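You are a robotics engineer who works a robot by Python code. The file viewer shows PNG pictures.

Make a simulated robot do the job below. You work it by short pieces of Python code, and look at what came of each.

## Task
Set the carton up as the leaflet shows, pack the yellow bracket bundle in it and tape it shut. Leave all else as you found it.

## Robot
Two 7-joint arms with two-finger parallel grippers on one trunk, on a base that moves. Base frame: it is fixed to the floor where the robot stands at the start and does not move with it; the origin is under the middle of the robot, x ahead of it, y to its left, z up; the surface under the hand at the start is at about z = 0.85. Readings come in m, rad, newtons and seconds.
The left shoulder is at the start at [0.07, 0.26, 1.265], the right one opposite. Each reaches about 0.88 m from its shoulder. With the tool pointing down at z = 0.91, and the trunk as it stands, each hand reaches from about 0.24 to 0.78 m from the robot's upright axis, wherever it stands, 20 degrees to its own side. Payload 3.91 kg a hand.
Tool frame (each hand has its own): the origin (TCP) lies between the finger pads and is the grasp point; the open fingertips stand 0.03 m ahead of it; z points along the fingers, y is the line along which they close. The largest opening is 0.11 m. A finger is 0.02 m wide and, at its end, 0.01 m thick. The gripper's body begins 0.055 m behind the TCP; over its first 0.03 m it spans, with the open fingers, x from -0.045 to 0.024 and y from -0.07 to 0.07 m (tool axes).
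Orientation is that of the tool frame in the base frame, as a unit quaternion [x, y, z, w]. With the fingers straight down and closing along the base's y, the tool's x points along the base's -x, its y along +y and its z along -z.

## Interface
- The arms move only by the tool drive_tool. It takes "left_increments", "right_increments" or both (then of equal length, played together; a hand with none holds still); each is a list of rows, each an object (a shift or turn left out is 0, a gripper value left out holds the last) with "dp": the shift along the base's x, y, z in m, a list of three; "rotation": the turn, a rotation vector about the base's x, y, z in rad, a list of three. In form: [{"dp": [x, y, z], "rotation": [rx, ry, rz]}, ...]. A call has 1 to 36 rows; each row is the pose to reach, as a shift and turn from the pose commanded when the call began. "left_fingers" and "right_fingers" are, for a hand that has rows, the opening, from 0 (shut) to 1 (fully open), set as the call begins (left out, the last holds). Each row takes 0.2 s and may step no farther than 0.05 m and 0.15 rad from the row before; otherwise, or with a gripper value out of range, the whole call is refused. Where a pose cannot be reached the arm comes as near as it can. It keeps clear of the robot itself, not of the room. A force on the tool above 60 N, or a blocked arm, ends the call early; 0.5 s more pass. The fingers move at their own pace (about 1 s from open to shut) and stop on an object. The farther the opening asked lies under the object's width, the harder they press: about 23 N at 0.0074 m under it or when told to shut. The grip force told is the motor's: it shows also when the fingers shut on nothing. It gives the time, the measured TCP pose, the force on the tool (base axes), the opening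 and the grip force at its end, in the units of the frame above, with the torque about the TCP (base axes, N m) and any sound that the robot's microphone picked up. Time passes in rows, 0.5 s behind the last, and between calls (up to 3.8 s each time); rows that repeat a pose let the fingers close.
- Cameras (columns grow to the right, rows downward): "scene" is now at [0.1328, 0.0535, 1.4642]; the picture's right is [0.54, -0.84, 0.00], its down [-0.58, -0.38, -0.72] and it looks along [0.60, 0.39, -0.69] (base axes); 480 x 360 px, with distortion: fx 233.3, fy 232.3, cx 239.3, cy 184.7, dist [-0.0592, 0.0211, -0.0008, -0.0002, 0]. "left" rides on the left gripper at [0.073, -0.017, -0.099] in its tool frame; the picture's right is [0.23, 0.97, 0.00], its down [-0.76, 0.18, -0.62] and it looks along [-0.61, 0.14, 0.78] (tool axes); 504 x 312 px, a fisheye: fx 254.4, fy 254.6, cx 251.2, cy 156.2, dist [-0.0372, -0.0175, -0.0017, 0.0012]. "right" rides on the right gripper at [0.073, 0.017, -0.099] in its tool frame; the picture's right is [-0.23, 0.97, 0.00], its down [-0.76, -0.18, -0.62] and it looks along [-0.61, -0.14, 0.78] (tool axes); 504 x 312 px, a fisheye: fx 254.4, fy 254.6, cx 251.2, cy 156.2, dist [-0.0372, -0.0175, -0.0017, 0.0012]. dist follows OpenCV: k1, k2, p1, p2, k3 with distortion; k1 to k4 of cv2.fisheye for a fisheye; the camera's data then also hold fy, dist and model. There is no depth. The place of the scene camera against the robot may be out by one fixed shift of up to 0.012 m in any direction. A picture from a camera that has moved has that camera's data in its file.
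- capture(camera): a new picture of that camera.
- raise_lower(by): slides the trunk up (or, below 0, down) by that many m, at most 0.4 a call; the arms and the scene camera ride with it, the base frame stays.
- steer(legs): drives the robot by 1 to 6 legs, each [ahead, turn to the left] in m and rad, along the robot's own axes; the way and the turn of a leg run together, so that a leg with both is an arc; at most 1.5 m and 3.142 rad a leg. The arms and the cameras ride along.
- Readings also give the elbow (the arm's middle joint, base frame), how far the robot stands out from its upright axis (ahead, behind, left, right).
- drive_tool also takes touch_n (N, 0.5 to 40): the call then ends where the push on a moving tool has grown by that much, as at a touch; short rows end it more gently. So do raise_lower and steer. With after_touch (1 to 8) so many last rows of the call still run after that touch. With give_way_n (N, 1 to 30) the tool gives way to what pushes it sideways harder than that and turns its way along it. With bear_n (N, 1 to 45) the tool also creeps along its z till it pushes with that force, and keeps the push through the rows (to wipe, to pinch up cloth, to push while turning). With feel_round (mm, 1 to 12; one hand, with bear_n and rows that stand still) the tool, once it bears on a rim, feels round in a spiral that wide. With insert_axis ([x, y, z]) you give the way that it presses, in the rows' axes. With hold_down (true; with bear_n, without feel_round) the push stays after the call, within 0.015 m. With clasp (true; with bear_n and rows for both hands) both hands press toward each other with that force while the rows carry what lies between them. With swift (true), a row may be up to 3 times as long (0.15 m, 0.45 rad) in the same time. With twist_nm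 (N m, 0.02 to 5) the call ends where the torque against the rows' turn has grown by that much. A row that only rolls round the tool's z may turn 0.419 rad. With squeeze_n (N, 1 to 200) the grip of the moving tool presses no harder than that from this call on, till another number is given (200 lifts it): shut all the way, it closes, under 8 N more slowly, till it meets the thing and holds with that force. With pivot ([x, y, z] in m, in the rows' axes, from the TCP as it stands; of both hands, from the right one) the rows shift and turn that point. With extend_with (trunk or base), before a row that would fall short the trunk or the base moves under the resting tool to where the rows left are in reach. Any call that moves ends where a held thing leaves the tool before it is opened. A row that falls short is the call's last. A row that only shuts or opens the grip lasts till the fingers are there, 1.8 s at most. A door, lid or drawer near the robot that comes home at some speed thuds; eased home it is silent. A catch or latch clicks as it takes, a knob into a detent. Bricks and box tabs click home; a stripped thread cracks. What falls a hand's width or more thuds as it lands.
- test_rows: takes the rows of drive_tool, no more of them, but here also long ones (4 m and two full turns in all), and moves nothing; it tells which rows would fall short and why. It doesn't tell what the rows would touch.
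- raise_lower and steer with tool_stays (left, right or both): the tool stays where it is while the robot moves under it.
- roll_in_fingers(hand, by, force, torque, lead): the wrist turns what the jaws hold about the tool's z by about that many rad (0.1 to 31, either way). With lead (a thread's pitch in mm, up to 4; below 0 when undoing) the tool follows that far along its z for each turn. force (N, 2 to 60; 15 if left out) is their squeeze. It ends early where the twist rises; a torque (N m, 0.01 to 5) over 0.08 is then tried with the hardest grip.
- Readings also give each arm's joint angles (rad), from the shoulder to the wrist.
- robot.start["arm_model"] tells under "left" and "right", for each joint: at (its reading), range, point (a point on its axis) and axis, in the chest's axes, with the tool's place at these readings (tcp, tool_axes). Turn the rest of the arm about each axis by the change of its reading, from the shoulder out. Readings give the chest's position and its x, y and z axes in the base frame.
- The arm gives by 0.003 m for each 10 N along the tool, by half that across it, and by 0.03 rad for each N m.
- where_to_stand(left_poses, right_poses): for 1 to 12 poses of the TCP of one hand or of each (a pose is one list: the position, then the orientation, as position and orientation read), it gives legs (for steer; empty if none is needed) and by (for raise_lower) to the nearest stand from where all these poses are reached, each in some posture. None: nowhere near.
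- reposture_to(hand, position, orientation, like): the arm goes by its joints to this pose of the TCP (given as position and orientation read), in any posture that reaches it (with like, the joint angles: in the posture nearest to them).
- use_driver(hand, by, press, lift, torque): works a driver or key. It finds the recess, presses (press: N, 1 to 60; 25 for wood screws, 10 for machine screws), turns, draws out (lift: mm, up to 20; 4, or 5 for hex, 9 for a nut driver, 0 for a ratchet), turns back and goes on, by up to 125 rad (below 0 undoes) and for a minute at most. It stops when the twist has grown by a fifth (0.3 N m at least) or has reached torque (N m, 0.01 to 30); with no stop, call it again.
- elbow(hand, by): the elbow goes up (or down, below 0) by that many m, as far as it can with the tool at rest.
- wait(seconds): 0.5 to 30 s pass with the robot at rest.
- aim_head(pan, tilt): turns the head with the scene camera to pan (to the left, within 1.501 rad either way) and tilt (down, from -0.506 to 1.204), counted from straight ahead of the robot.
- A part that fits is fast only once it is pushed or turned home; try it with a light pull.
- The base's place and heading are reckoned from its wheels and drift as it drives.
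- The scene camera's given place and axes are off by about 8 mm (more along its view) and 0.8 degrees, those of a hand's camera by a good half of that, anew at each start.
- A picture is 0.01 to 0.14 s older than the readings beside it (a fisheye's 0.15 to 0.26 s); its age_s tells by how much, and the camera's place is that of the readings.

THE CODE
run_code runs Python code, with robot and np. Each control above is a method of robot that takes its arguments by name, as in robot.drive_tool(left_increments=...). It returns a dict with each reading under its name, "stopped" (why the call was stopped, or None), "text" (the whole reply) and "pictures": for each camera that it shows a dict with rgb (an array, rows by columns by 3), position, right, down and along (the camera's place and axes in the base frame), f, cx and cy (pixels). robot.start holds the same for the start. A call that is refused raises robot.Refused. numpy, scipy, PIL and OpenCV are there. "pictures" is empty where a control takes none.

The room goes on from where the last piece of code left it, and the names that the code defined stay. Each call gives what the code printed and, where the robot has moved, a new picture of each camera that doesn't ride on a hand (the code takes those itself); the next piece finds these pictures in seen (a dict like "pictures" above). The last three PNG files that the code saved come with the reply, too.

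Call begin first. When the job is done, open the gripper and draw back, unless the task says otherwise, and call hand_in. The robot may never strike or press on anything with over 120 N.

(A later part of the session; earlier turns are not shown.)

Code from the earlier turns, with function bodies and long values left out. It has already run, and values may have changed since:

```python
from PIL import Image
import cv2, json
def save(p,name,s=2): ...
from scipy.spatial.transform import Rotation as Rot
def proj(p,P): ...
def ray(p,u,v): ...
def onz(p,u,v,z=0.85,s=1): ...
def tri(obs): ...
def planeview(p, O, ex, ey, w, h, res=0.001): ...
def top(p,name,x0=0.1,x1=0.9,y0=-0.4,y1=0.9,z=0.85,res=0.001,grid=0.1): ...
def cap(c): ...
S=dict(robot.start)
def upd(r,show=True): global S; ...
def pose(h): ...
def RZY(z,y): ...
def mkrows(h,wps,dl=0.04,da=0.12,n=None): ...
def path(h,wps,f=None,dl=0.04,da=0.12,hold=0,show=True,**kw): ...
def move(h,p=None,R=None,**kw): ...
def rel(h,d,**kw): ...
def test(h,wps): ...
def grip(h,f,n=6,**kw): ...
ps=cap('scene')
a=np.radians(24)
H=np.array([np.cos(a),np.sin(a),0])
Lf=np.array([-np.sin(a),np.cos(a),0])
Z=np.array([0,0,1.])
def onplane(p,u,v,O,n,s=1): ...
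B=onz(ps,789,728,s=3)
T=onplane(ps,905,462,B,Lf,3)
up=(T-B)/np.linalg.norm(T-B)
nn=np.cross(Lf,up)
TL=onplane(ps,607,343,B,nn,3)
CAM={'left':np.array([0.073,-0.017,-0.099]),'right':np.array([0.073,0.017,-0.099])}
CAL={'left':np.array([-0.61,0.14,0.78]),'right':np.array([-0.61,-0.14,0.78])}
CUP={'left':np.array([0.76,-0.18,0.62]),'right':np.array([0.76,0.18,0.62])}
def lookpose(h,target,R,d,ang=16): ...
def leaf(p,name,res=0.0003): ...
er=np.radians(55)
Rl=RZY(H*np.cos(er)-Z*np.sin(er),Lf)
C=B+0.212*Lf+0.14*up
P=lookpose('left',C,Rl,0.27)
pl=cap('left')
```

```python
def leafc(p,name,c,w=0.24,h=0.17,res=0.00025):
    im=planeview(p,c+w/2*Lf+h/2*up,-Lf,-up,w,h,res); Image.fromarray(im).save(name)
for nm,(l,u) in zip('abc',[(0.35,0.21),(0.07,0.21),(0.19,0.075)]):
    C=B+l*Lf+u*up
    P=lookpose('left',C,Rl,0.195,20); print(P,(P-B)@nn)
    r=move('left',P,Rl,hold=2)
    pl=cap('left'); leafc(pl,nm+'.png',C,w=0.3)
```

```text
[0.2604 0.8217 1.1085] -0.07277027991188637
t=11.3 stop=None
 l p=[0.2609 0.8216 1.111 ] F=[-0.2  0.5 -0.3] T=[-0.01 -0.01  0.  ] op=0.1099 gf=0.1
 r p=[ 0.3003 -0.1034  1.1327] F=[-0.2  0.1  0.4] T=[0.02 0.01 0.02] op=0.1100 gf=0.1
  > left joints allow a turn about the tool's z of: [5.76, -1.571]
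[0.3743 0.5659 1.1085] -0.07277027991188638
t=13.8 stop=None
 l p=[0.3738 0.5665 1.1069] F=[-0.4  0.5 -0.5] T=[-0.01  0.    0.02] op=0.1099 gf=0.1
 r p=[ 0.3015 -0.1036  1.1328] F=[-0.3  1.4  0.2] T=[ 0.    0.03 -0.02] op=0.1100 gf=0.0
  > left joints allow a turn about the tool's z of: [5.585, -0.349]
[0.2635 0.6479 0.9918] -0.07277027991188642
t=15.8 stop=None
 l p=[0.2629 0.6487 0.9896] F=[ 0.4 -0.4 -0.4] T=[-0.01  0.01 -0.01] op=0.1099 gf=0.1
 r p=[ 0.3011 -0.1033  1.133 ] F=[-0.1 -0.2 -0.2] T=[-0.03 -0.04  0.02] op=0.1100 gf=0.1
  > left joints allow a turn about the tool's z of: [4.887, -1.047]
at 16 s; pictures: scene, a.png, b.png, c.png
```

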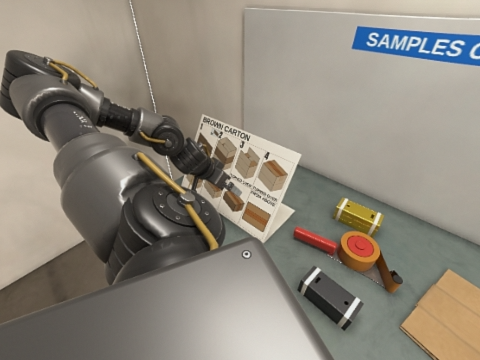

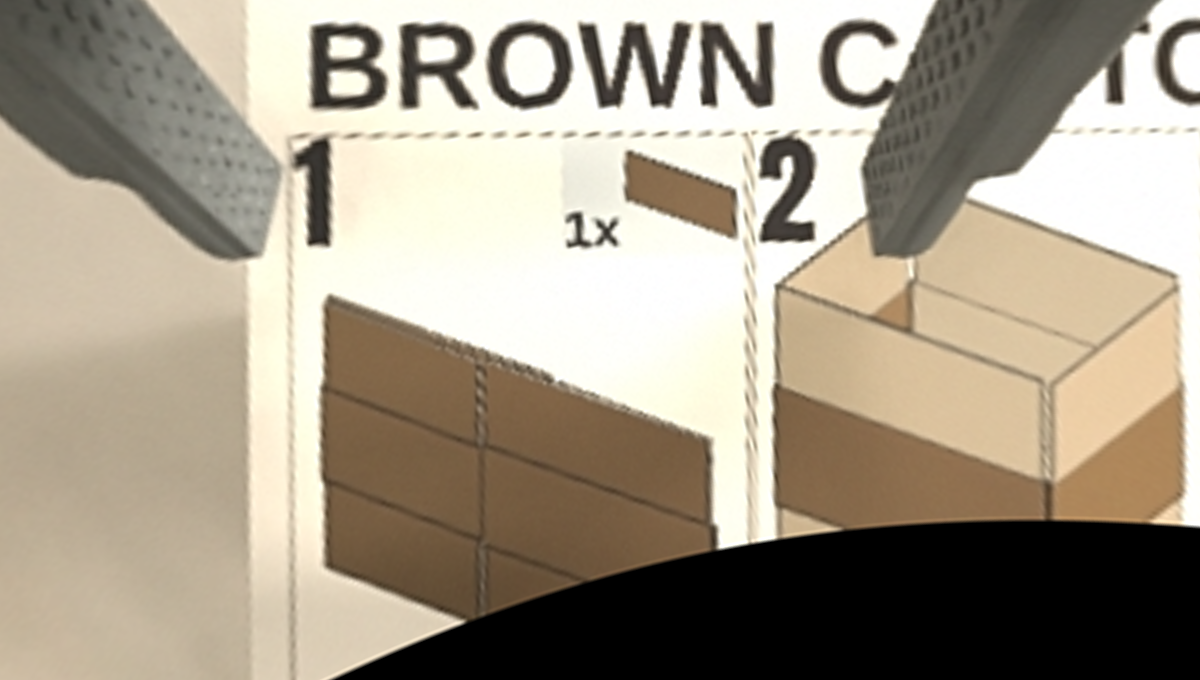

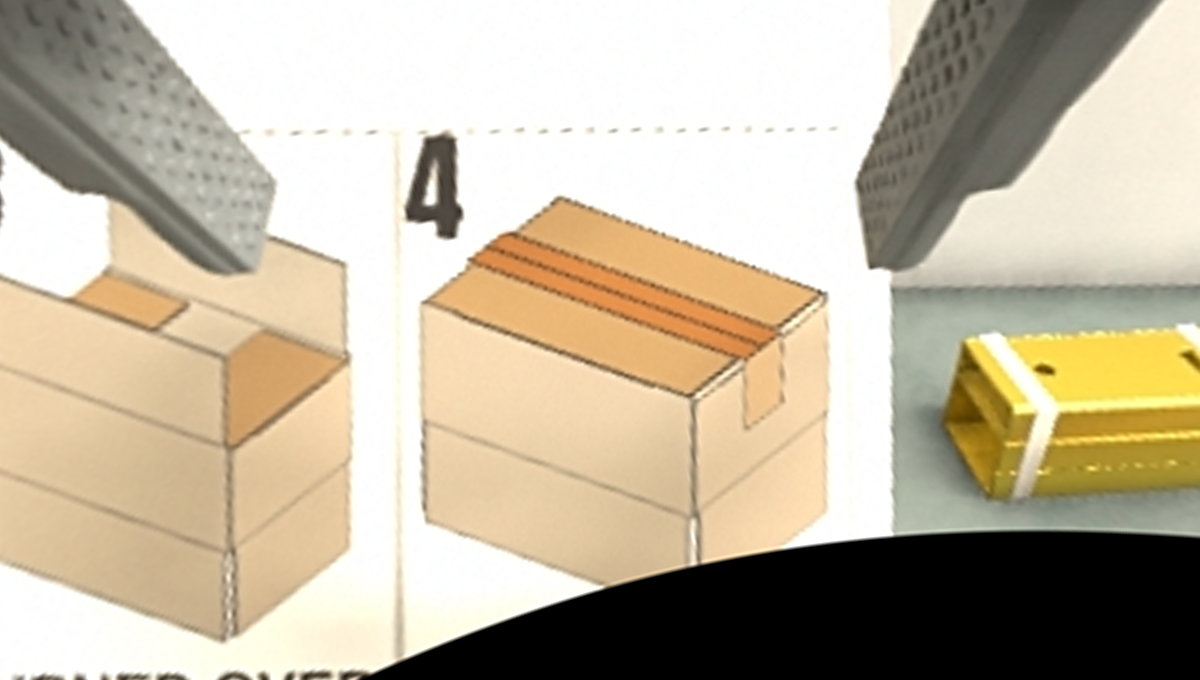

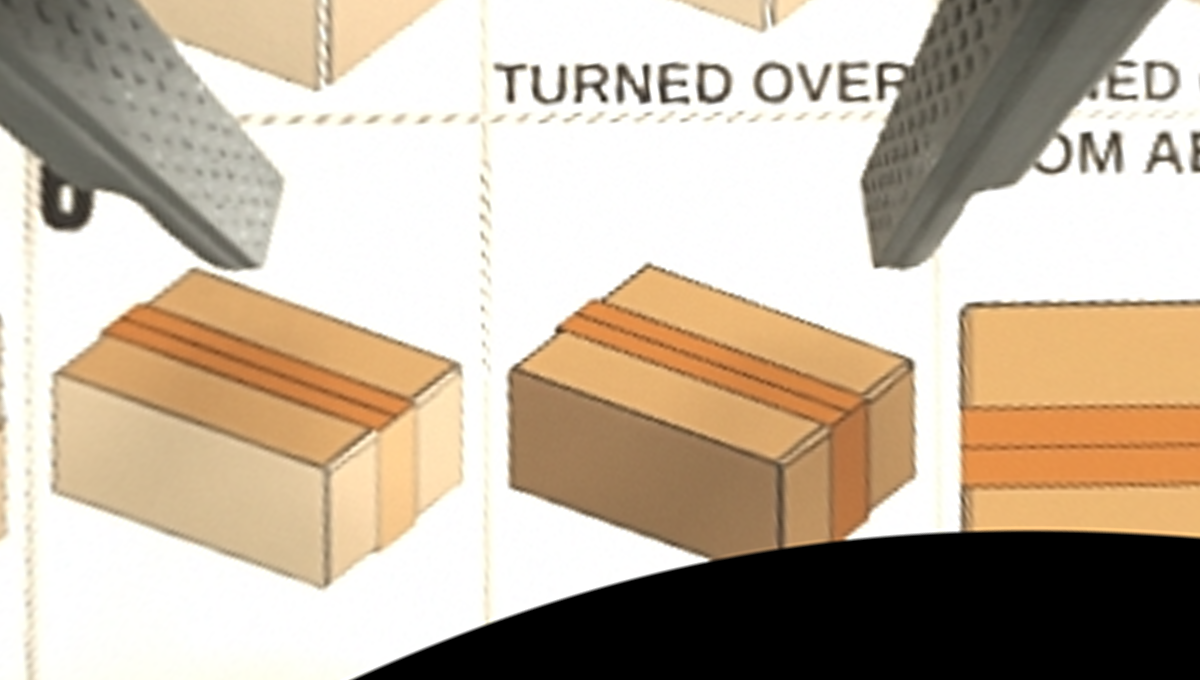

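```python
Rd=RZY([0,0,-1],Lf)
r=path('left',[([0.22,0.6,1.08],None),([0.33,0.4,1.12],Rd)])
C=np.array([0.53,0.31,0.87])
P=lookpose('left',C,Rd,0.27,20); print(P)
r=move('left',P,Rd,hold=2)
g1=cap('left'); save(g1,'a.png'); top(g1,'b.png',0.35,0.75,0.1,0.55,res=0.0004,grid=0.05)
```

```text
t=18.4 stop=None
 l p=[0.245  0.5582 1.0894] F=[ 0.2 -0.3 -0.8] T=[-0.03 -0.01  0.01] op=0.1099 gf=0.0
 r p=[ 0.3012 -0.1035  1.133 ] F=[ 0.8 -0.2 -0.5] T=[-0.01  0.02 -0.01] op=0.1100 gf=0.1
  > left hand out of reach, approached as far as the arm can: row 5 (row 5: joint 4 at its end (1 is at the shoulder); short by 0.03 m and 0.07 rad)
  > left joints allow a turn about the tool's z of: [5.236, -0.698]
[0.5201 0.3035 1.0267]
t=19.1 stop=None
 l p=[0.2516 0.5539 1.0873] F=[-0.5  0.8 -0.3] T=[-0.01 -0.01  0.02] op=0.1099 gf=0.0
 r p=[ 0.3007 -0.1032  1.1337] F=[1.  0.3 0.1] T=[0.03 0.03 0.03] op=0.1100 gf=0.1
  > left hand out of reach, approached as far as the arm can: row 1 (row 1: joint 4 at its end (1 is at the shoulder); short by 0.029 m and 0.035 rad)
  > left joints allow a turn about the tool's z of: [5.236, -0.698]
at 19 s; pictures: scene, a.png, b.png
```

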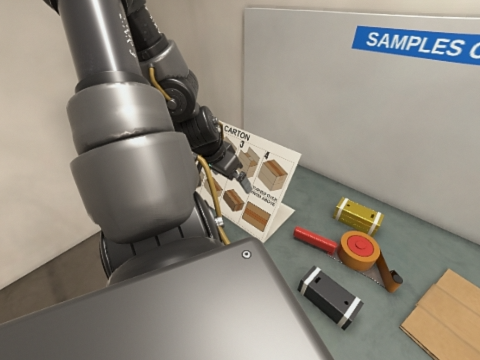

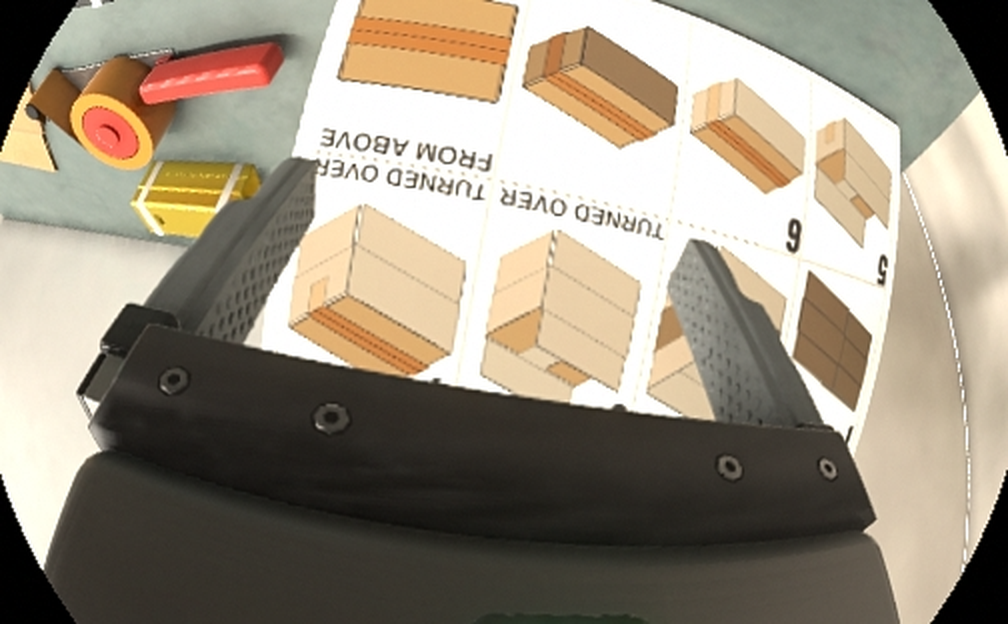

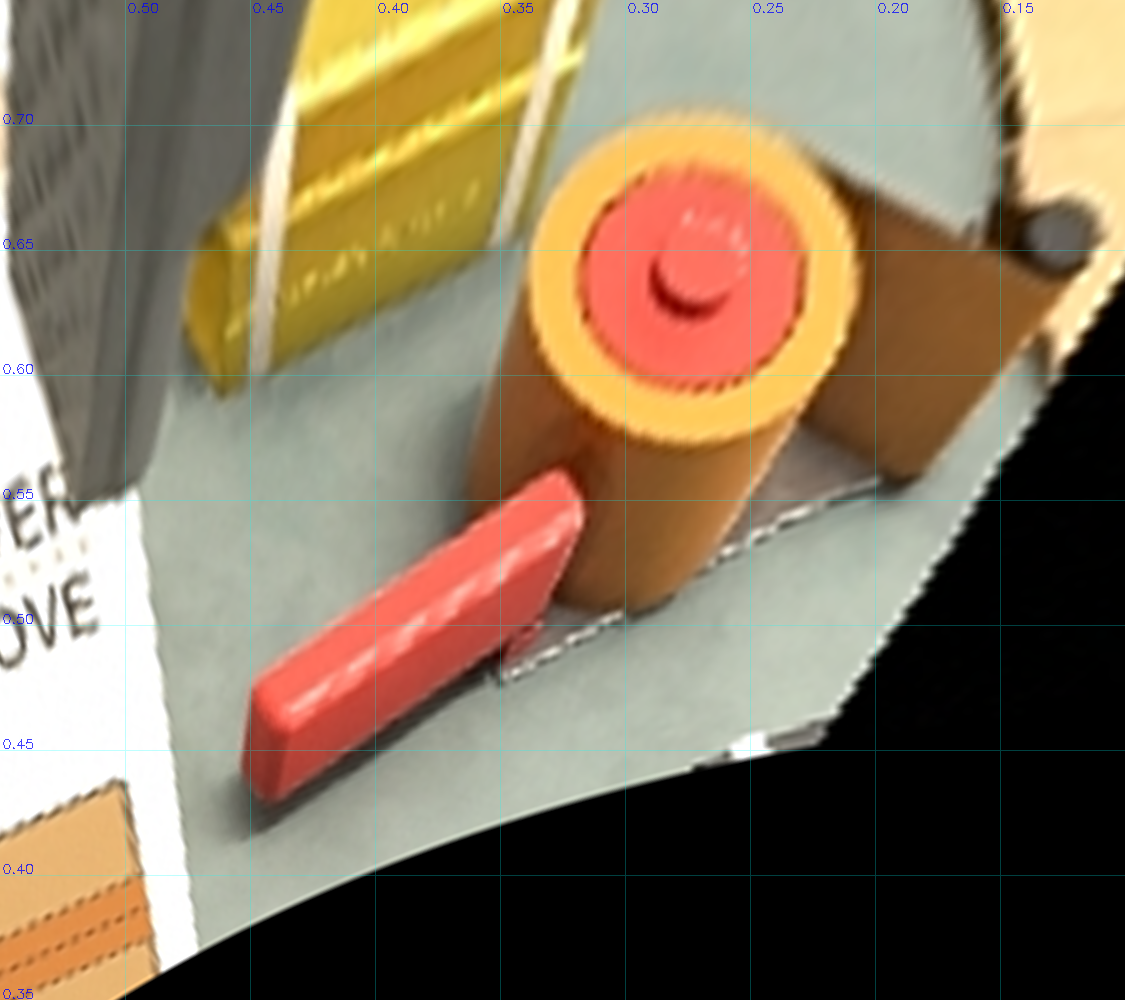

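```python
class Short(Exception): pass
_path=path
def path(h,wps,ok=False,**kw):
    r=_path(h,wps,**kw)
    if not ok and ('out of reach' in r['text'] or (r['stopped'] and 'touch_n' not in kw)): raise Short(r['stopped'])
    return r
upd(robot.raise_lower(by=0.15))
test('left',[([0.4,0.42,1.15],Rd),(P,Rd)])
r=path('left',[([0.4,0.42,1.15],Rd),(P,Rd)],hold=2)
g1=cap('left'); save(g1,'a.png'); top(g1,'b.png',0.35,0.75,0.1,0.55,res=0.0004,grid=0.05)
```

```text
t=21.5 stop=None
 l p=[0.2534 0.5554 1.2372] F=[-0.9 -0.6 -0.1] T=[-0.01  0.01  0.02] op=0.1099 gf=0.0
 r p=[ 0.3029 -0.1021  1.2811] F=[-0.1  0.1  0.2] T=[-0.01 -0.02  0.01] op=0.1100 gf=0.1
left hand would fall short: row 3, 4, 5, 6 (row 3: joint 7 at its end (1 is at the shoulder); short by 0.034 m and 0.07 rad; another posture of the arm reaches the last pose; with extend_with the robot looks for a place from which the rows are in reach)
t=24.2 stop=None
 l p=[0.4202 0.4021 1.1311] F=[ 0.4  0.6 -0.8] T=[-0.01  0.02  0.02] op=0.1099 gf=0.0
 r p=[ 0.3008 -0.1033  1.2832] F=[-0.1  0.2  0. ] T=[ 0.01 -0.03  0.  ] op=0.1100 gf=0.0
  > left hand out of reach, approached as far as the arm can: row 8 (row 8: joint 1, 7 at its end (1 is at the shoulder); short by 0.036 m and 0.0 rad)
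  > left joints allow a turn about the tool's z of: [5.934, 0.0]
Traceback (most recent call last):
  File "code9", line 10, in <module>
    r=path('left',[([0.4,0.42,1.15],Rd),(P,Rd)],hold=2)
  File "code9", line 6, in path
    if not ok and ('out of reach' in r['text'] or (r['stopped'] and 'touch_n' not in kw)): raise Short(r['stopped'])
                                                                                           ^^^^^^^^^^^^^^^^^^^^^^^^^
Short: None
at 24 s; pictures: scene
```

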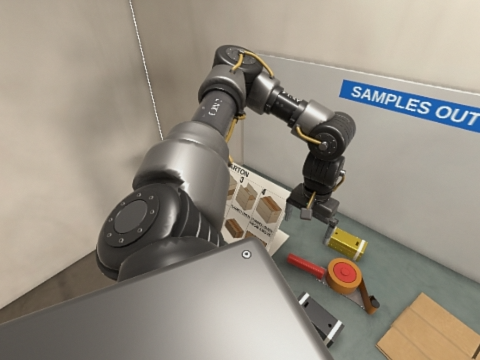

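```python
AM=robot.start['arm_model']
M={}
for h in('left','right'):
    m=AM[h]; ax=np.array(m['axis']); ax/=np.linalg.norm(ax,axis=1)[:,None]
    M[h]=dict(at=np.array(m['at']),rg=np.array(m['range']),pt=np.array(m['point']),ax=ax,tcp=np.array(m['tcp']),R=Rot.from_matrix(np.array(m['tool_axes']).T).as_matrix())
def rodr(a,t):
    K=np.array([[0,-a[2],a[1]],[a[2],0,-a[0]],[-a[1],a[0],0]]); return np.eye(3)+np.sin(t)*K+(1-np.cos(t))*K@K
def chest(): return np.array(S['chest position'],float),np.array(S['chest axes'],float).T
def fk(h,q,ch=None):
    m=M[h]; c,Rc=chest() if ch is None else ch
    R=Rc.copy(); t=c.copy(); pts=[];axs=[]
    for i in range(7):
        pts.append(R@m['pt'][i]+t); axs.append(R@m['ax'][i])
        Ri=rodr(m['ax'][i],q[i]-m['at'][i]); t=t+R@(m['pt'][i]-Ri@m['pt'][i]); R=R@Ri
    return R@m['tcp']+t,R@m['R'],np.array(pts),np.array(axs)
def ik(h,p,R,q0,ch=None,it=80,center=0.05):
    m=M[h]; q=np.array(q0,float); lo,hi=m['rg'][:,0]+0.03,m['rg'][:,1]-0.03; mid=(lo+hi)/2; Rm=R.as_matrix()
    for k in range(it):
        x,Rx,pts,axs=fk(h,q,ch)
        e=np.r_[p-x,0.3*cv2.Rodrigues(Rm@Rx.T)[0].ravel()]
        J=np.r_[np.cross(axs,x-pts).T,0.3*axs.T]
        Ji=J.T@np.linalg.inv(J@J.T+1e-4*np.eye(6))
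        u=(q-mid)/(hi-mid); g=-center*u**3*(4 if k<it-10 else 0)
        dq=Ji@e+(np.eye(7)-Ji@J)@g
        n=np.abs(dq).max()
        if n>0.3: dq*=0.3/n
        q=np.clip(q+dq,lo,hi)
        if n<2e-4: break
    x,Rx,pts,axs=fk(h,q,ch)
    err=np.linalg.norm(p-x)+0.3*np.linalg.norm(cv2.Rodrigues(Rm@Rx.T)[0])
    return q,err,pts
def marg(h,q): rg=M[h]['rg']; return float(np.min(np.minimum(q-rg[:,0],rg[:,1]-q)))
def iks(h,p,R,n=30,ch=None,show=True):
    rg=M[h]['rg']; out=[]; rs=np.random.RandomState(0); p=np.array(p,float)
    for i in range(n):
        q,e,pts=ik(h,p,R,rs.uniform(rg[:,0],rg[:,1]),ch)
        if e<0.002 and all(np.abs(q-o[0]).max()>0.5 for o in out): out.append((q,marg(h,q),pts[3]))
    out.sort(key=lambda o:-o[1])
    if show:
        for o in out: print(np.round(o[0],2),'marg %.2f'%o[1],'elbow',np.round(o[2],2))
    return out
def Q(h): return np.array(S[h+'_joint angles'],float)
for h in('left','right'):
    x,Rx,pts,_=fk(h,Q(h)); print(x,pose(h)[0],(Rot.from_matrix(Rx)*pose(h)[1].inv()).magnitude(),Q(h))
print(S['chest position'])
for h,p in(('left',[0.5,0.3,1.03]),('right',[0.5,-0.3,1.03])):
    for yaw in(0,90,180,-90):
        print(h,yaw); iks(h,p,Rot.from_euler('z',yaw,degrees=True)*RZY([0,0,-1],[0,1,0]),n=20)
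```

```text
[0.4204 0.4025 1.1304] [0.4202 0.4021 1.1311] 0.0024939212988833934 [-1.18   2.121  0.918  2.11  -1.199  0.014  3.014]
[ 0.3015 -0.1031  1.283 ] [ 0.3008 -0.1033  1.2832] 0.004493053226104514 [ 2.377  0.194 -1.901  2.51  -0.841  0.349 -2.396]
[0.0001, 0.0004, 1.4153]
left 0
[ 1.42  0.71 -1.77  1.72 -1.29 -0.16  2.57] marg 0.17 elbow [0.37 0.48 1.36]
left 90
[ 1.51  0.69 -1.93  1.74 -1.19 -0.11 -2.1 ] marg 0.28 elbow [0.38 0.48 1.39]
left 180
[ 1.48  0.7  -1.87  1.73 -1.23 -0.13 -0.55] marg 0.24 elbow [0.38 0.48 1.38]
left -90
[ 1.47  0.7  -1.86  1.73 -1.23 -0.13  1.02] marg 0.23 elbow [0.38 0.48 1.38]
right 0
[ 1.42  0.71 -1.77  1.72 -1.29 -0.16  2.57] marg 0.17 elbow [ 0.37 -0.48  1.36]
right 90
[ 1.47  0.7  -1.86  1.73 -1.23 -0.13  1.02] marg 0.23 elbow [ 0.38 -0.48  1.38]
right 180
[ 1.48  0.7  -1.87  1.73 -1.23 -0.13 -0.55] marg 0.24 elbow [ 0.38 -0.48  1.38]
right -90
[ 1.51  0.69 -1.93  1.74 -1.19 -0.11 -2.11] marg 0.28 elbow [ 0.38 -0.48  1.39]
at 24 s; pictures: none, as the robot has not moved
```

```python
def down(yaw): # yaw = direction of tool x (camera side), degrees
    y=np.radians(yaw); return RZY([0,0,-1],[np.sin(y),-np.cos(y),0])
print(down(0).as_matrix())
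def repo(h,p,R,like=None):
    if like is None: like=iks(h,p,R,show=False)[0][0]
    r=upd(robot.reposture_to(hand=h,position=list(map(float,p)),orientation=R.as_quat().tolist(),like=list(map(float,like))))
    print(Q(h)); return r
r=rel('left',[0,0,0.06],ok=True)
r=repo('left',[0.5,0.25,1.18],down(24))
```

```text
[[ 1.  0.  0.]
 [ 0. -1.  0.]
 [ 0.  0. -1.]]
t=25.9 stop=None
 l p=[0.421  0.4027 1.1707] F=[ 0.5 -0.3 -1. ] T=[ 0.01  0.02 -0.02] op=0.1099 gf=0.0
 r p=[ 0.3017 -0.1031  1.2827] F=[0.  0.2 0.9] T=[ 0.02 -0.03  0.  ] op=0.1100 gf=0.1
  > left hand out of reach, approached as far as the arm can: row 2 (row 2: joint 1, 7 at its end (1 is at the shoulder); short by 0.021 m and 0.0 rad)
  > left joints allow a turn about the tool's z of: [5.934, 0.0]
t=32.7 stop=None
 l p=[0.5014 0.2502 1.1797] F=[-0.4  0.6 -1.2] T=[-0.03 -0.02  0.  ] op=0.1099 gf=0.0
 r p=[ 0.3013 -0.1034  1.2828] F=[ 0.1  0.5 -0.5] T=[-0.02  0.01  0.04] op=0.1100 gf=0.1
[ 1.901  0.595 -1.99   1.922 -1.258  0.178  0.145]
at 33 s; pictures: scene
```

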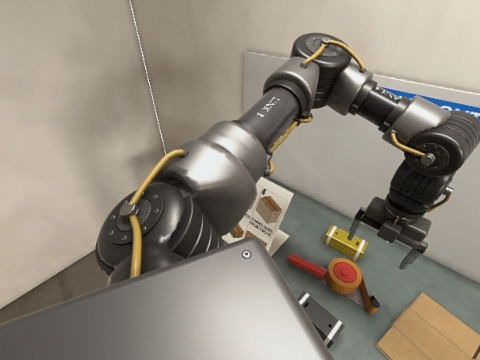

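```python
C=np.array([0.54,0.31,0.88])
R=Rot.from_rotvec(-np.radians(15)*Lf)*down(24)
P=lookpose('left',C,R,0.27,22); print(P)
r=move('left',P,R,hold=2)
g1=cap('left'); save(g1,'a.png'); top(g1,'b.png',0.35,0.75,0.1,0.55,res=0.0004,grid=0.05)
```

```text
[0.505  0.2943 1.0349]
t=34.3 stop=None
 l p=[0.5046 0.2942 1.0354] F=[ 0.2  0.6 -0.1] T=[ 0.03 -0.02  0.02] op=0.1099 gf=0.0
 r p=[ 0.3009 -0.1029  1.2833] F=[0.3 0.6 0. ] T=[-0.03 -0.03 -0.01] op=0.1100 gf=0.0
  > left joints allow a turn about the tool's z of: [3.142, -2.967]
at 34 s; pictures: scene, a.png, b.png
```

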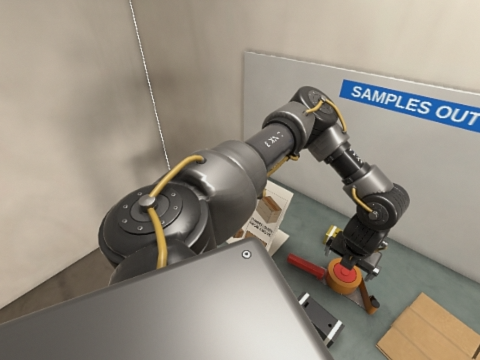

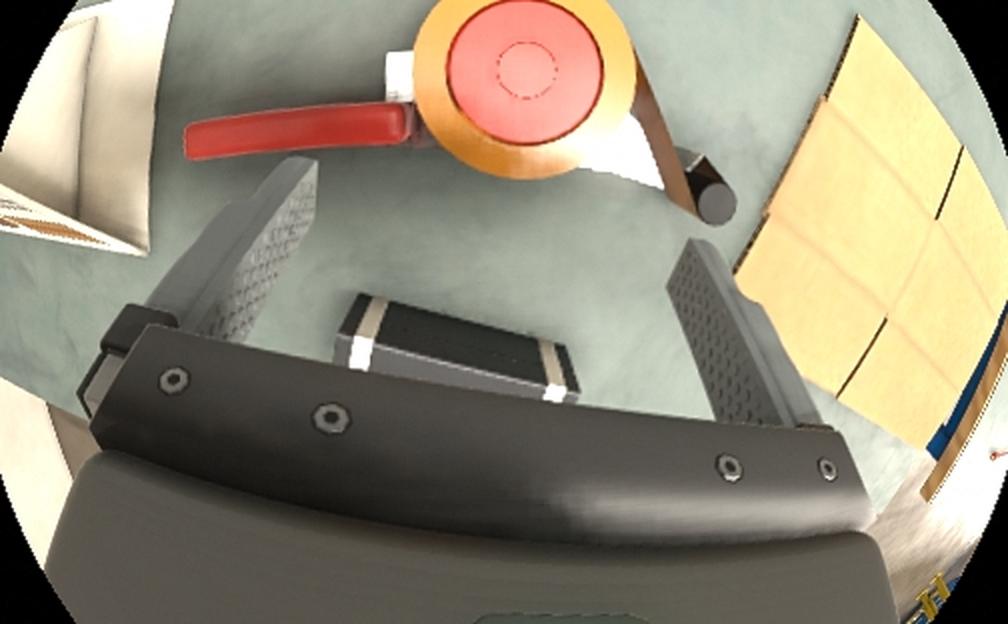

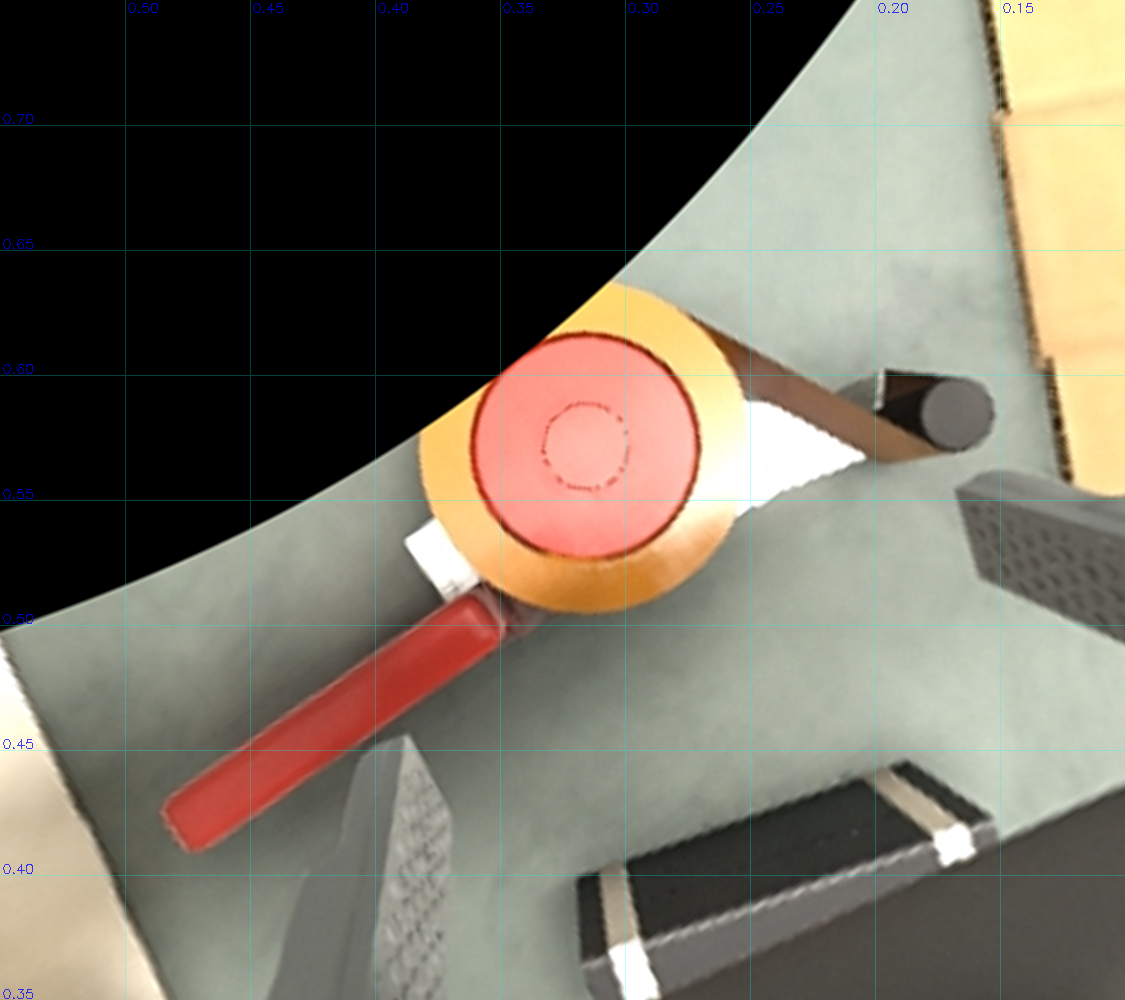

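```python
def virt(p,name,target,upv,fov=40,n=900):
    d=np.array(target)-p['position']; D=np.linalg.norm(d); d/=D
    ex=np.cross(d,upv); ex/=np.linalg.norm(ex); ey=np.cross(d,ex); w=2*D*np.tan(np.radians(fov/2))
    im=planeview(p,np.array(target)-w/2*ex-w/2*ey,ex,ey,w,w,w/n)
    if name: Image.fromarray(im).save(name)
    return im
C=np.array([0.585,0.195,0.885])
R=Rot.from_rotvec(-np.radians(15)*Lf)*down(24)
P=lookpose('left',C,R,0.19,20); print(P)
r=move('left',P,R,hold=2)
g2=cap('left'); save(g2,'a.png'); virt(g2,'b.png',C,H)
R=Rot.from_rotvec(np.radians(25)*Lf)*down(24)
P=lookpose('left',C,R,0.2,20); print(P)
r=move('left',P,R,hold=2)
g3=cap('left'); virt(g3,'c.png',C,Z)
```

```text
[0.5556 0.1779 0.9597]
t=35.8 stop=None
 l p=[0.5542 0.179  0.9605] F=[-0.1 -0.3 -0.5] T=[-0.05  0.01 -0.04] op=0.1099 gf=0.0
 r p=[ 0.3011 -0.1024  1.2831] F=[-0.1 -0.7 -0.3] T=[-0.06  0.01  0.04] op=0.1100 gf=0.0
  > left joints allow a turn about the tool's z of: [3.316, -3.142]
[0.6126 0.204  0.9712]
t=37.5 stop=None
 l p=[0.6058 0.1998 0.968 ] F=[-0.2  0.7  1.2] T=[0.   0.01 0.01] op=0.1099 gf=0.0
 r p=[ 0.3002 -0.1022  1.284 ] F=[-1.  -0.4  1.1] T=[-0.01 -0.04 -0.01] op=0.1100 gf=0.1
  > left hand out of reach, approached as far as the arm can: row 6 (row 6: joint 3 at its end (1 is at the shoulder); short by 0.007 m and 0.07 rad)
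  > left joints allow a turn about the tool's z of: [2.618, -3.491]
Traceback (most recent call last):
  File "code13", line 15, in <module>
    r=move('left',P,R,hold=2)
  File "code3", line 35, in move
    def move(h,p=None,R=None,**kw): return path(h,[(p,R)],**kw)
                                           ~~~~^^^^^^^^^^^^^^^^
  File "code9", line 6, in path
    if not ok and ('out of reach' in r['text'] or (r['stopped'] and 'touch_n' not in kw)): raise Short(r['stopped'])
                                                                                           ^^^^^^^^^^^^^^^^^^^^^^^^^
Short: None
at 38 s; pictures: scene, a.png, b.png
```

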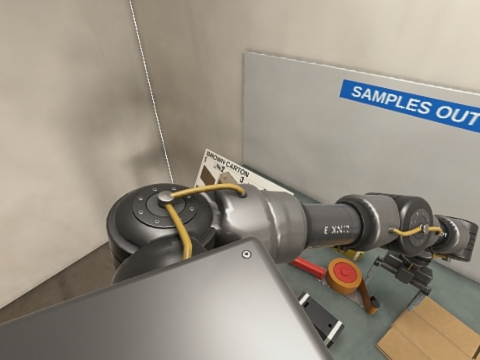

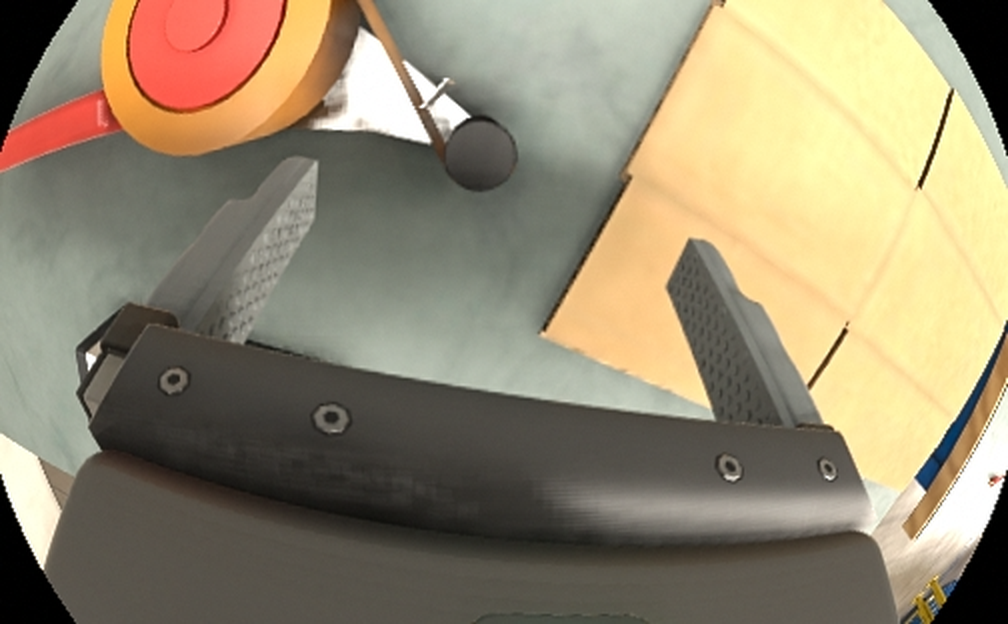

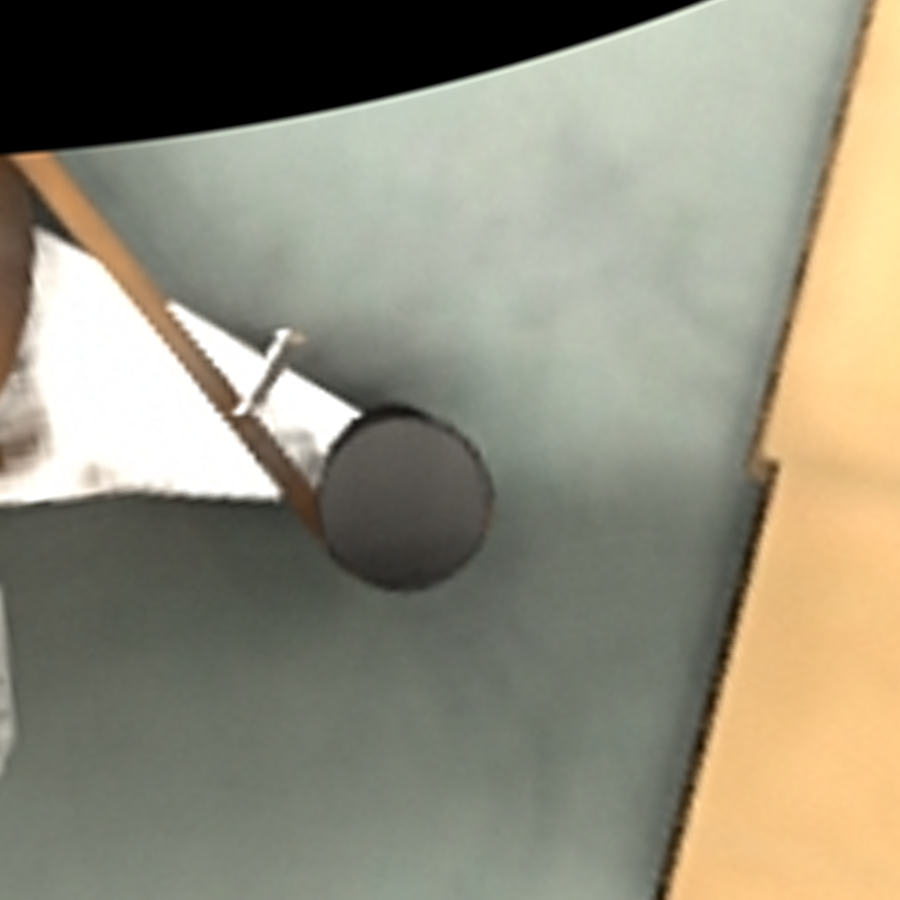

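```python
g3=cap('left'); virt(g3,'a.png',C,Z,fov=45)
# view from the right/far side
R=down(-30)
P=lookpose('left',C,R,0.2,0); print(P)
test('left',[([0.56,0.2,1.02],down(24)),(P,R)])
r=path('left',[([0.56,0.2,1.02],down(24)),(P,R)],hold=2)
g4=cap('left'); virt(g4,'b.png',C,Z,fov=45); save(g4,'c.png')
```

```text
[0.6329 0.18   0.942 ]
every row is in reach
t=40.6 stop=None
 l p=[0.6316 0.1794 0.943 ] F=[0.1 0.6 0.1] T=[-0.01 -0.04 -0.01] op=0.1099 gf=0.0
 r p=[ 0.3003 -0.1021  1.284 ] F=[-1.1  0.3 -0.2] T=[-0.01 -0.03 -0.02] op=0.1100 gf=0.1
  > left joints allow a turn about the tool's z of: [1.92, -6.283]
at 41 s; pictures: scene, a.png, b.png, c.png
```

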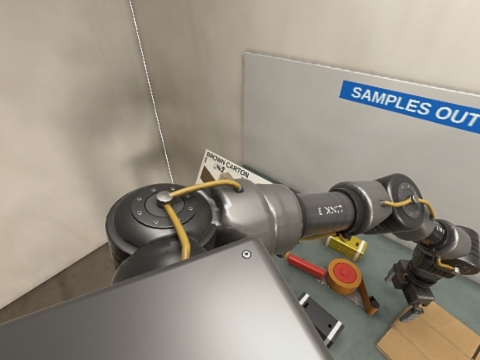

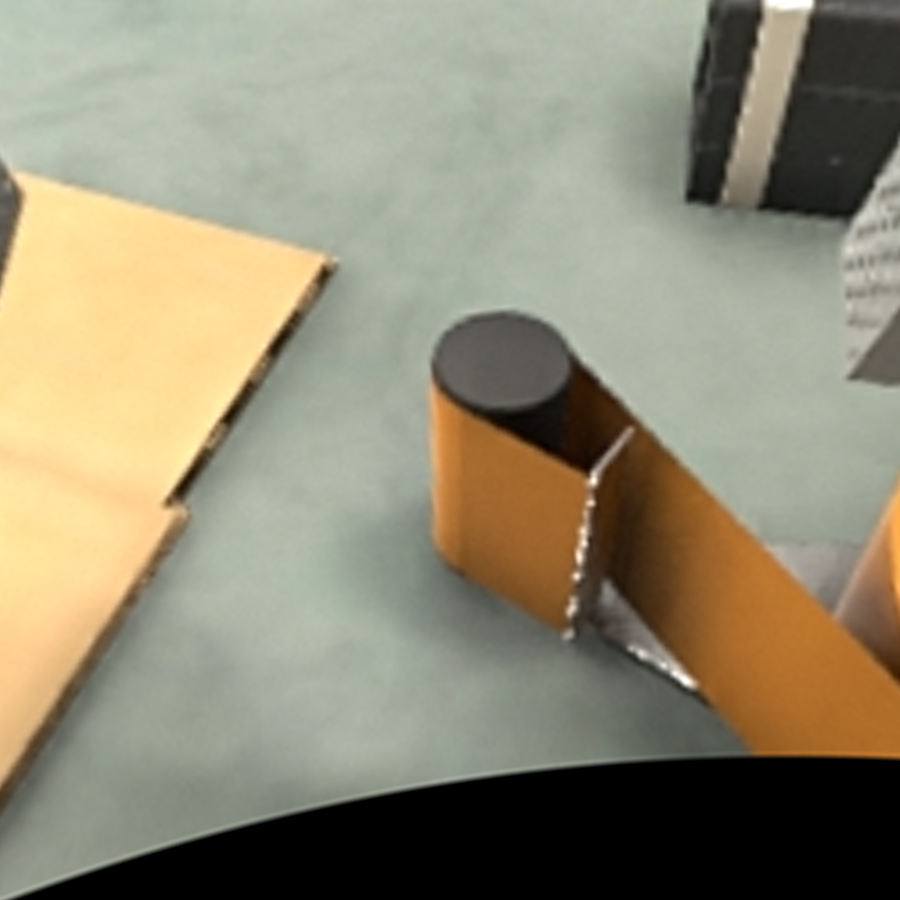

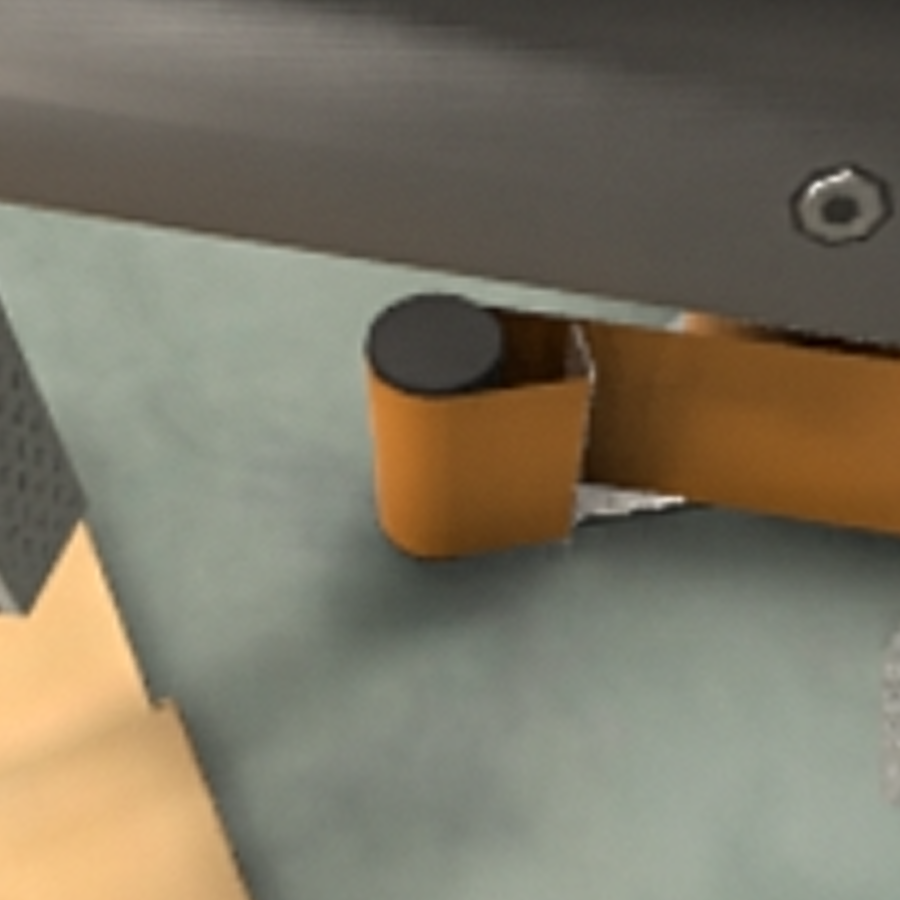

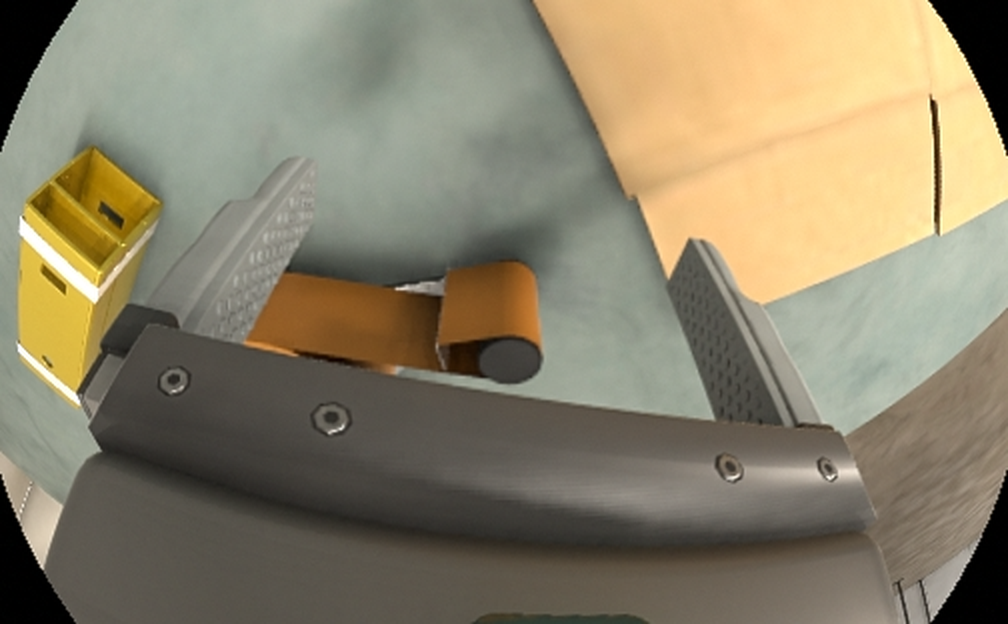

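```python
def vpix(p,target,upv,u,v,fov=40,n=900):
    d=np.array(target)-p['position']; D=np.linalg.norm(d); d/=D
    ex=np.cross(d,upv); ex/=np.linalg.norm(ex); ey=np.cross(d,ex); w=2*D*np.tan(np.radians(fov/2))
    X=np.array(target)+(u/n-.5)*w*ex+(v/n-.5)*w*ey; uv=proj(p,X); return (p,uv[0],uv[1],1)
print('roller top',tri([(g1,716,203,2),vpix(g2,C,H,406,503),vpix(g3,C,Z,502,362,45),vpix(g4,C,Z,434,344,45)]))
print('blade top edge',tri([vpix(g2,C,H,285,333),vpix(g3,C,Z,594,472,45),vpix(g4,C,Z,592,372,45)]))
print('blade bot edge',tri([vpix(g2,C,H,300,340),vpix(g3,C,Z,568,640,45),vpix(g4,C,Z,570,543,45)]))
print('blade back top',tri([vpix(g2,C,H,240,412),vpix(g3,C,Z,633,428,45),vpix(g4,C,Z,576,323,45)]))
print('carton corner',tri([(g1,736,272,2),(g2,543,334,2),vpix(g3,C,Z,333,258,45)]))
r=move('left',[0.5,0.33,1.02],Rot.from_rotvec(-np.radians(5)*Lf)*down(32),hold=2)
g5=cap('left'); save(g5,'a.png')
r=move('left',[0.45,0.39,0.99],Rot.from_rotvec(-np.radians(15)*Lf)*down(32),hold=2)
g6=cap('left'); save(g6,'b.png')
```

```text
roller top (array([0.5757, 0.1976, 0.9024]), [0.0016, 0.0017, 0.0023, 0.0027])
blade top edge (array([0.5894, 0.2225, 0.9014]), [0.0021, 0.0011, 0.0029])
blade bot edge (array([0.5898, 0.2228, 0.8492]), [0.0021, 0.0012, 0.0027])
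blade back top (array([0.5772, 0.224 , 0.9009]), [0.0019, 0.0011, 0.0027])
carton corner (array([0.5473, 0.144 , 0.8889]), [0.0103, 0.0158, 0.0067])
t=43.2 stop=None
 l p=[0.5027 0.3288 1.0201] F=[ 1.3  0.1 -0.7] T=[-0.02 -0.01  0.01] op=0.1099 gf=0.0
 r p=[ 0.3021 -0.1036  1.2844] F=[ 0.1 -0.2  0.5] T=[0.   0.01 0.  ] op=0.1100 gf=0.1
  > left joints allow a turn about the tool's z of: [3.142, -2.967]
t=44.5 stop=None
 l p=[0.4503 0.3893 0.9898] F=[-0.2  0.3  0.6] T=[-0.01  0.01  0.  ] op=0.1099 gf=0.1
 r p=[ 0.3019 -0.1037  1.2845] F=[ 0.8 -0.7 -0.4] T=[0.   0.   0.04] op=0.1100 gf=0.0
  > left joints allow a turn about the tool's z of: [2.967, -3.142]
at 44 s; pictures: scene, a.png, b.png
```

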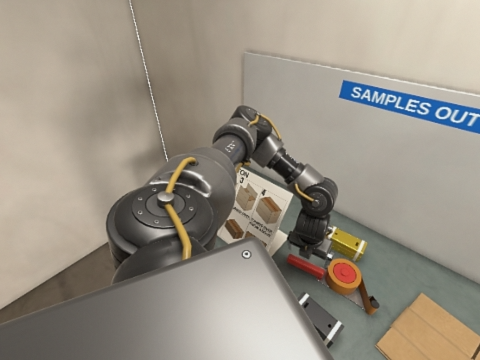

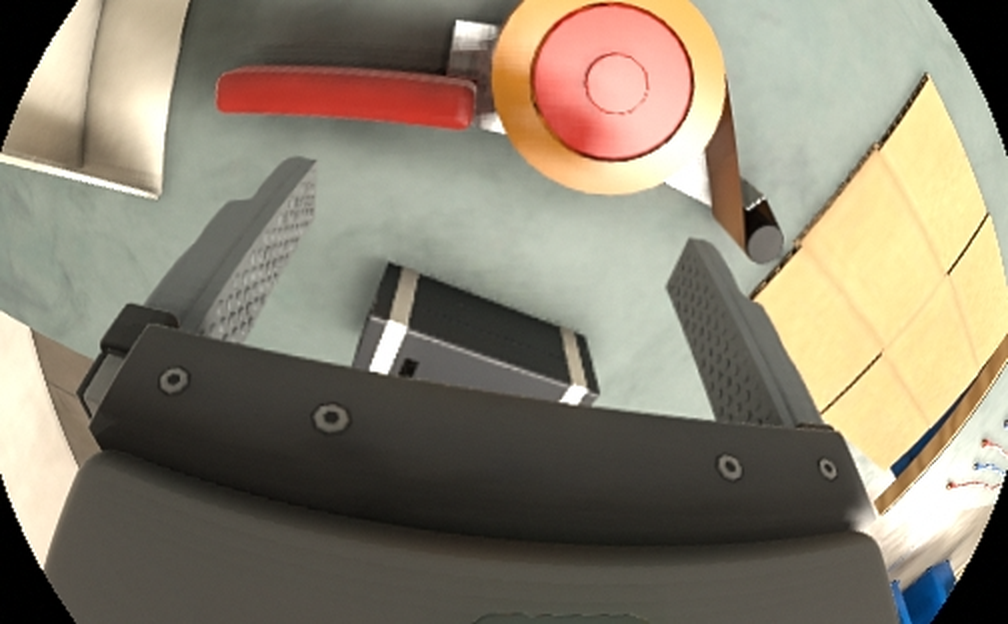

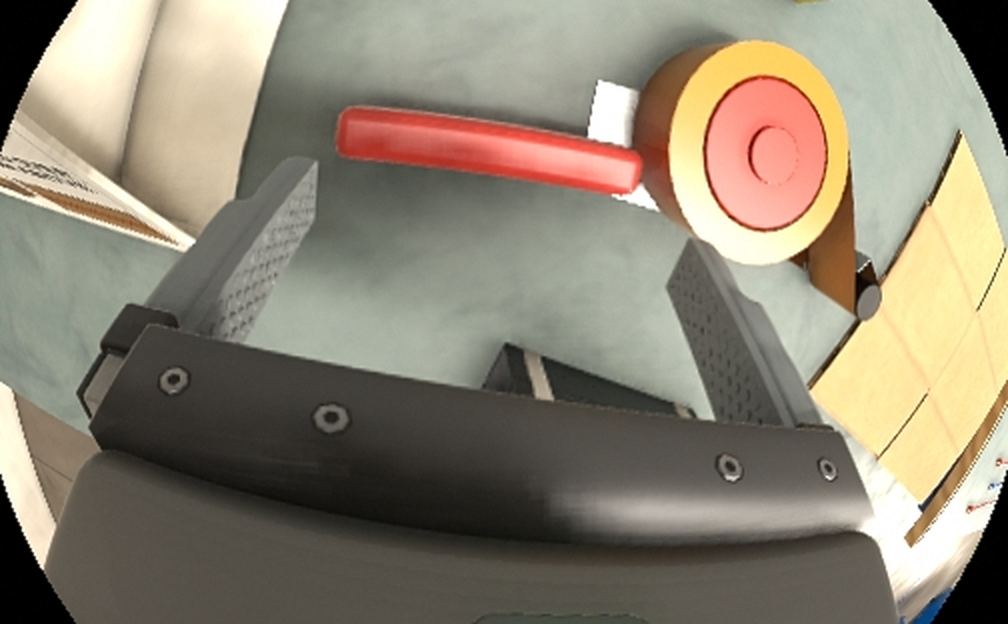

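```python
print('roll top',tri([(g1,526,70,2),(g5,617,84,2),(g6,774,155,2)]))
print('handle end top',tri([(g1,186,143,2),(g5,217,94,2),(g6,339,133,2)]))
print('handle root top',tri([(g1,408,122,2),(g5,474,105,2),(g6,640,171,2)]))
r=path('left',[([0.47,0.3,1.1],down(24)),([0.45,0.25,1.18],down(0))])
r=repo('right',[0.42,-0.3,1.18],down(0))
upd(robot.aim_head(pan=-0.5,tilt=1.2))
ps=cap('scene'); save(ps,'a.png',2)
upd(robot.aim_head(pan=0.0,tilt=1.0))
ps=cap('scene'); save(ps,'b.png',2)
save(cap('right'),'c.png')
print(S['stands out'])
```

```text
roll top (array([0.5662, 0.3176, 0.9022]), [0.0008, 0.0013, 0.0006])
handle end top (array([0.4339, 0.4594, 0.8883]), [0.0009, 0.0017, 0.001])
handle root top (array([0.5113, 0.3511, 0.8837]), [0.0021, 0.0021, 0.0008])
t=46.5 stop=None
 l p=[0.4482 0.2516 1.1795] F=[-0.7  0.3 -0.1] T=[0.02 0.   0.03] op=0.1099 gf=0.1
 r p=[ 0.3014 -0.1041  1.2849] F=[-0.6  0.4 -0.7] T=[ 0.01  0.   -0.01] op=0.1100 gf=0.0
  > left joints allow a turn about the tool's z of: [2.793, -2.967]
t=49.6 stop=None
 l p=[0.4487 0.2517 1.1792] F=[-0.1  0.4 -0.1] T=[-0.02  0.04  0.01] op=0.1099 gf=0.2
 r p=[ 0.4198 -0.2999  1.1796] F=[-0.4 -0.3  0.2] T=[0.02 0.02 0.04] op=0.1100 gf=0.0
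[ 1.965  0.799 -2.021  2.253 -1.274  0.11  -0.162]
t=51.7 stop=None
 l p=[0.4486 0.2515 1.1792] F=[-0.8 -1.   0.3] T=[ 0.01 -0.03  0.02] op=0.1099 gf=0.1
 r p=[ 0.4199 -0.2999  1.1798] F=[-0.2  0.7  0.2] T=[-0.04 -0.01 -0.02] op=0.1100 gf=0.1
t=53.0 stop=None
 l p=[0.4486 0.2514 1.1793] F=[0.6 0.3 0.3] T=[ 0.01  0.07 -0.05] op=0.1099 gf=0.0
 r p=[ 0.4198 -0.3     1.1798] F=[-0.5 -0.4  0.6] T=[-0.02 -0.02  0.02] op=0.1100 gf=0.0
[0.549, 0.284, 0.54, 0.589]
at 53 s; pictures: scene, a.png, b.png, c.png
```

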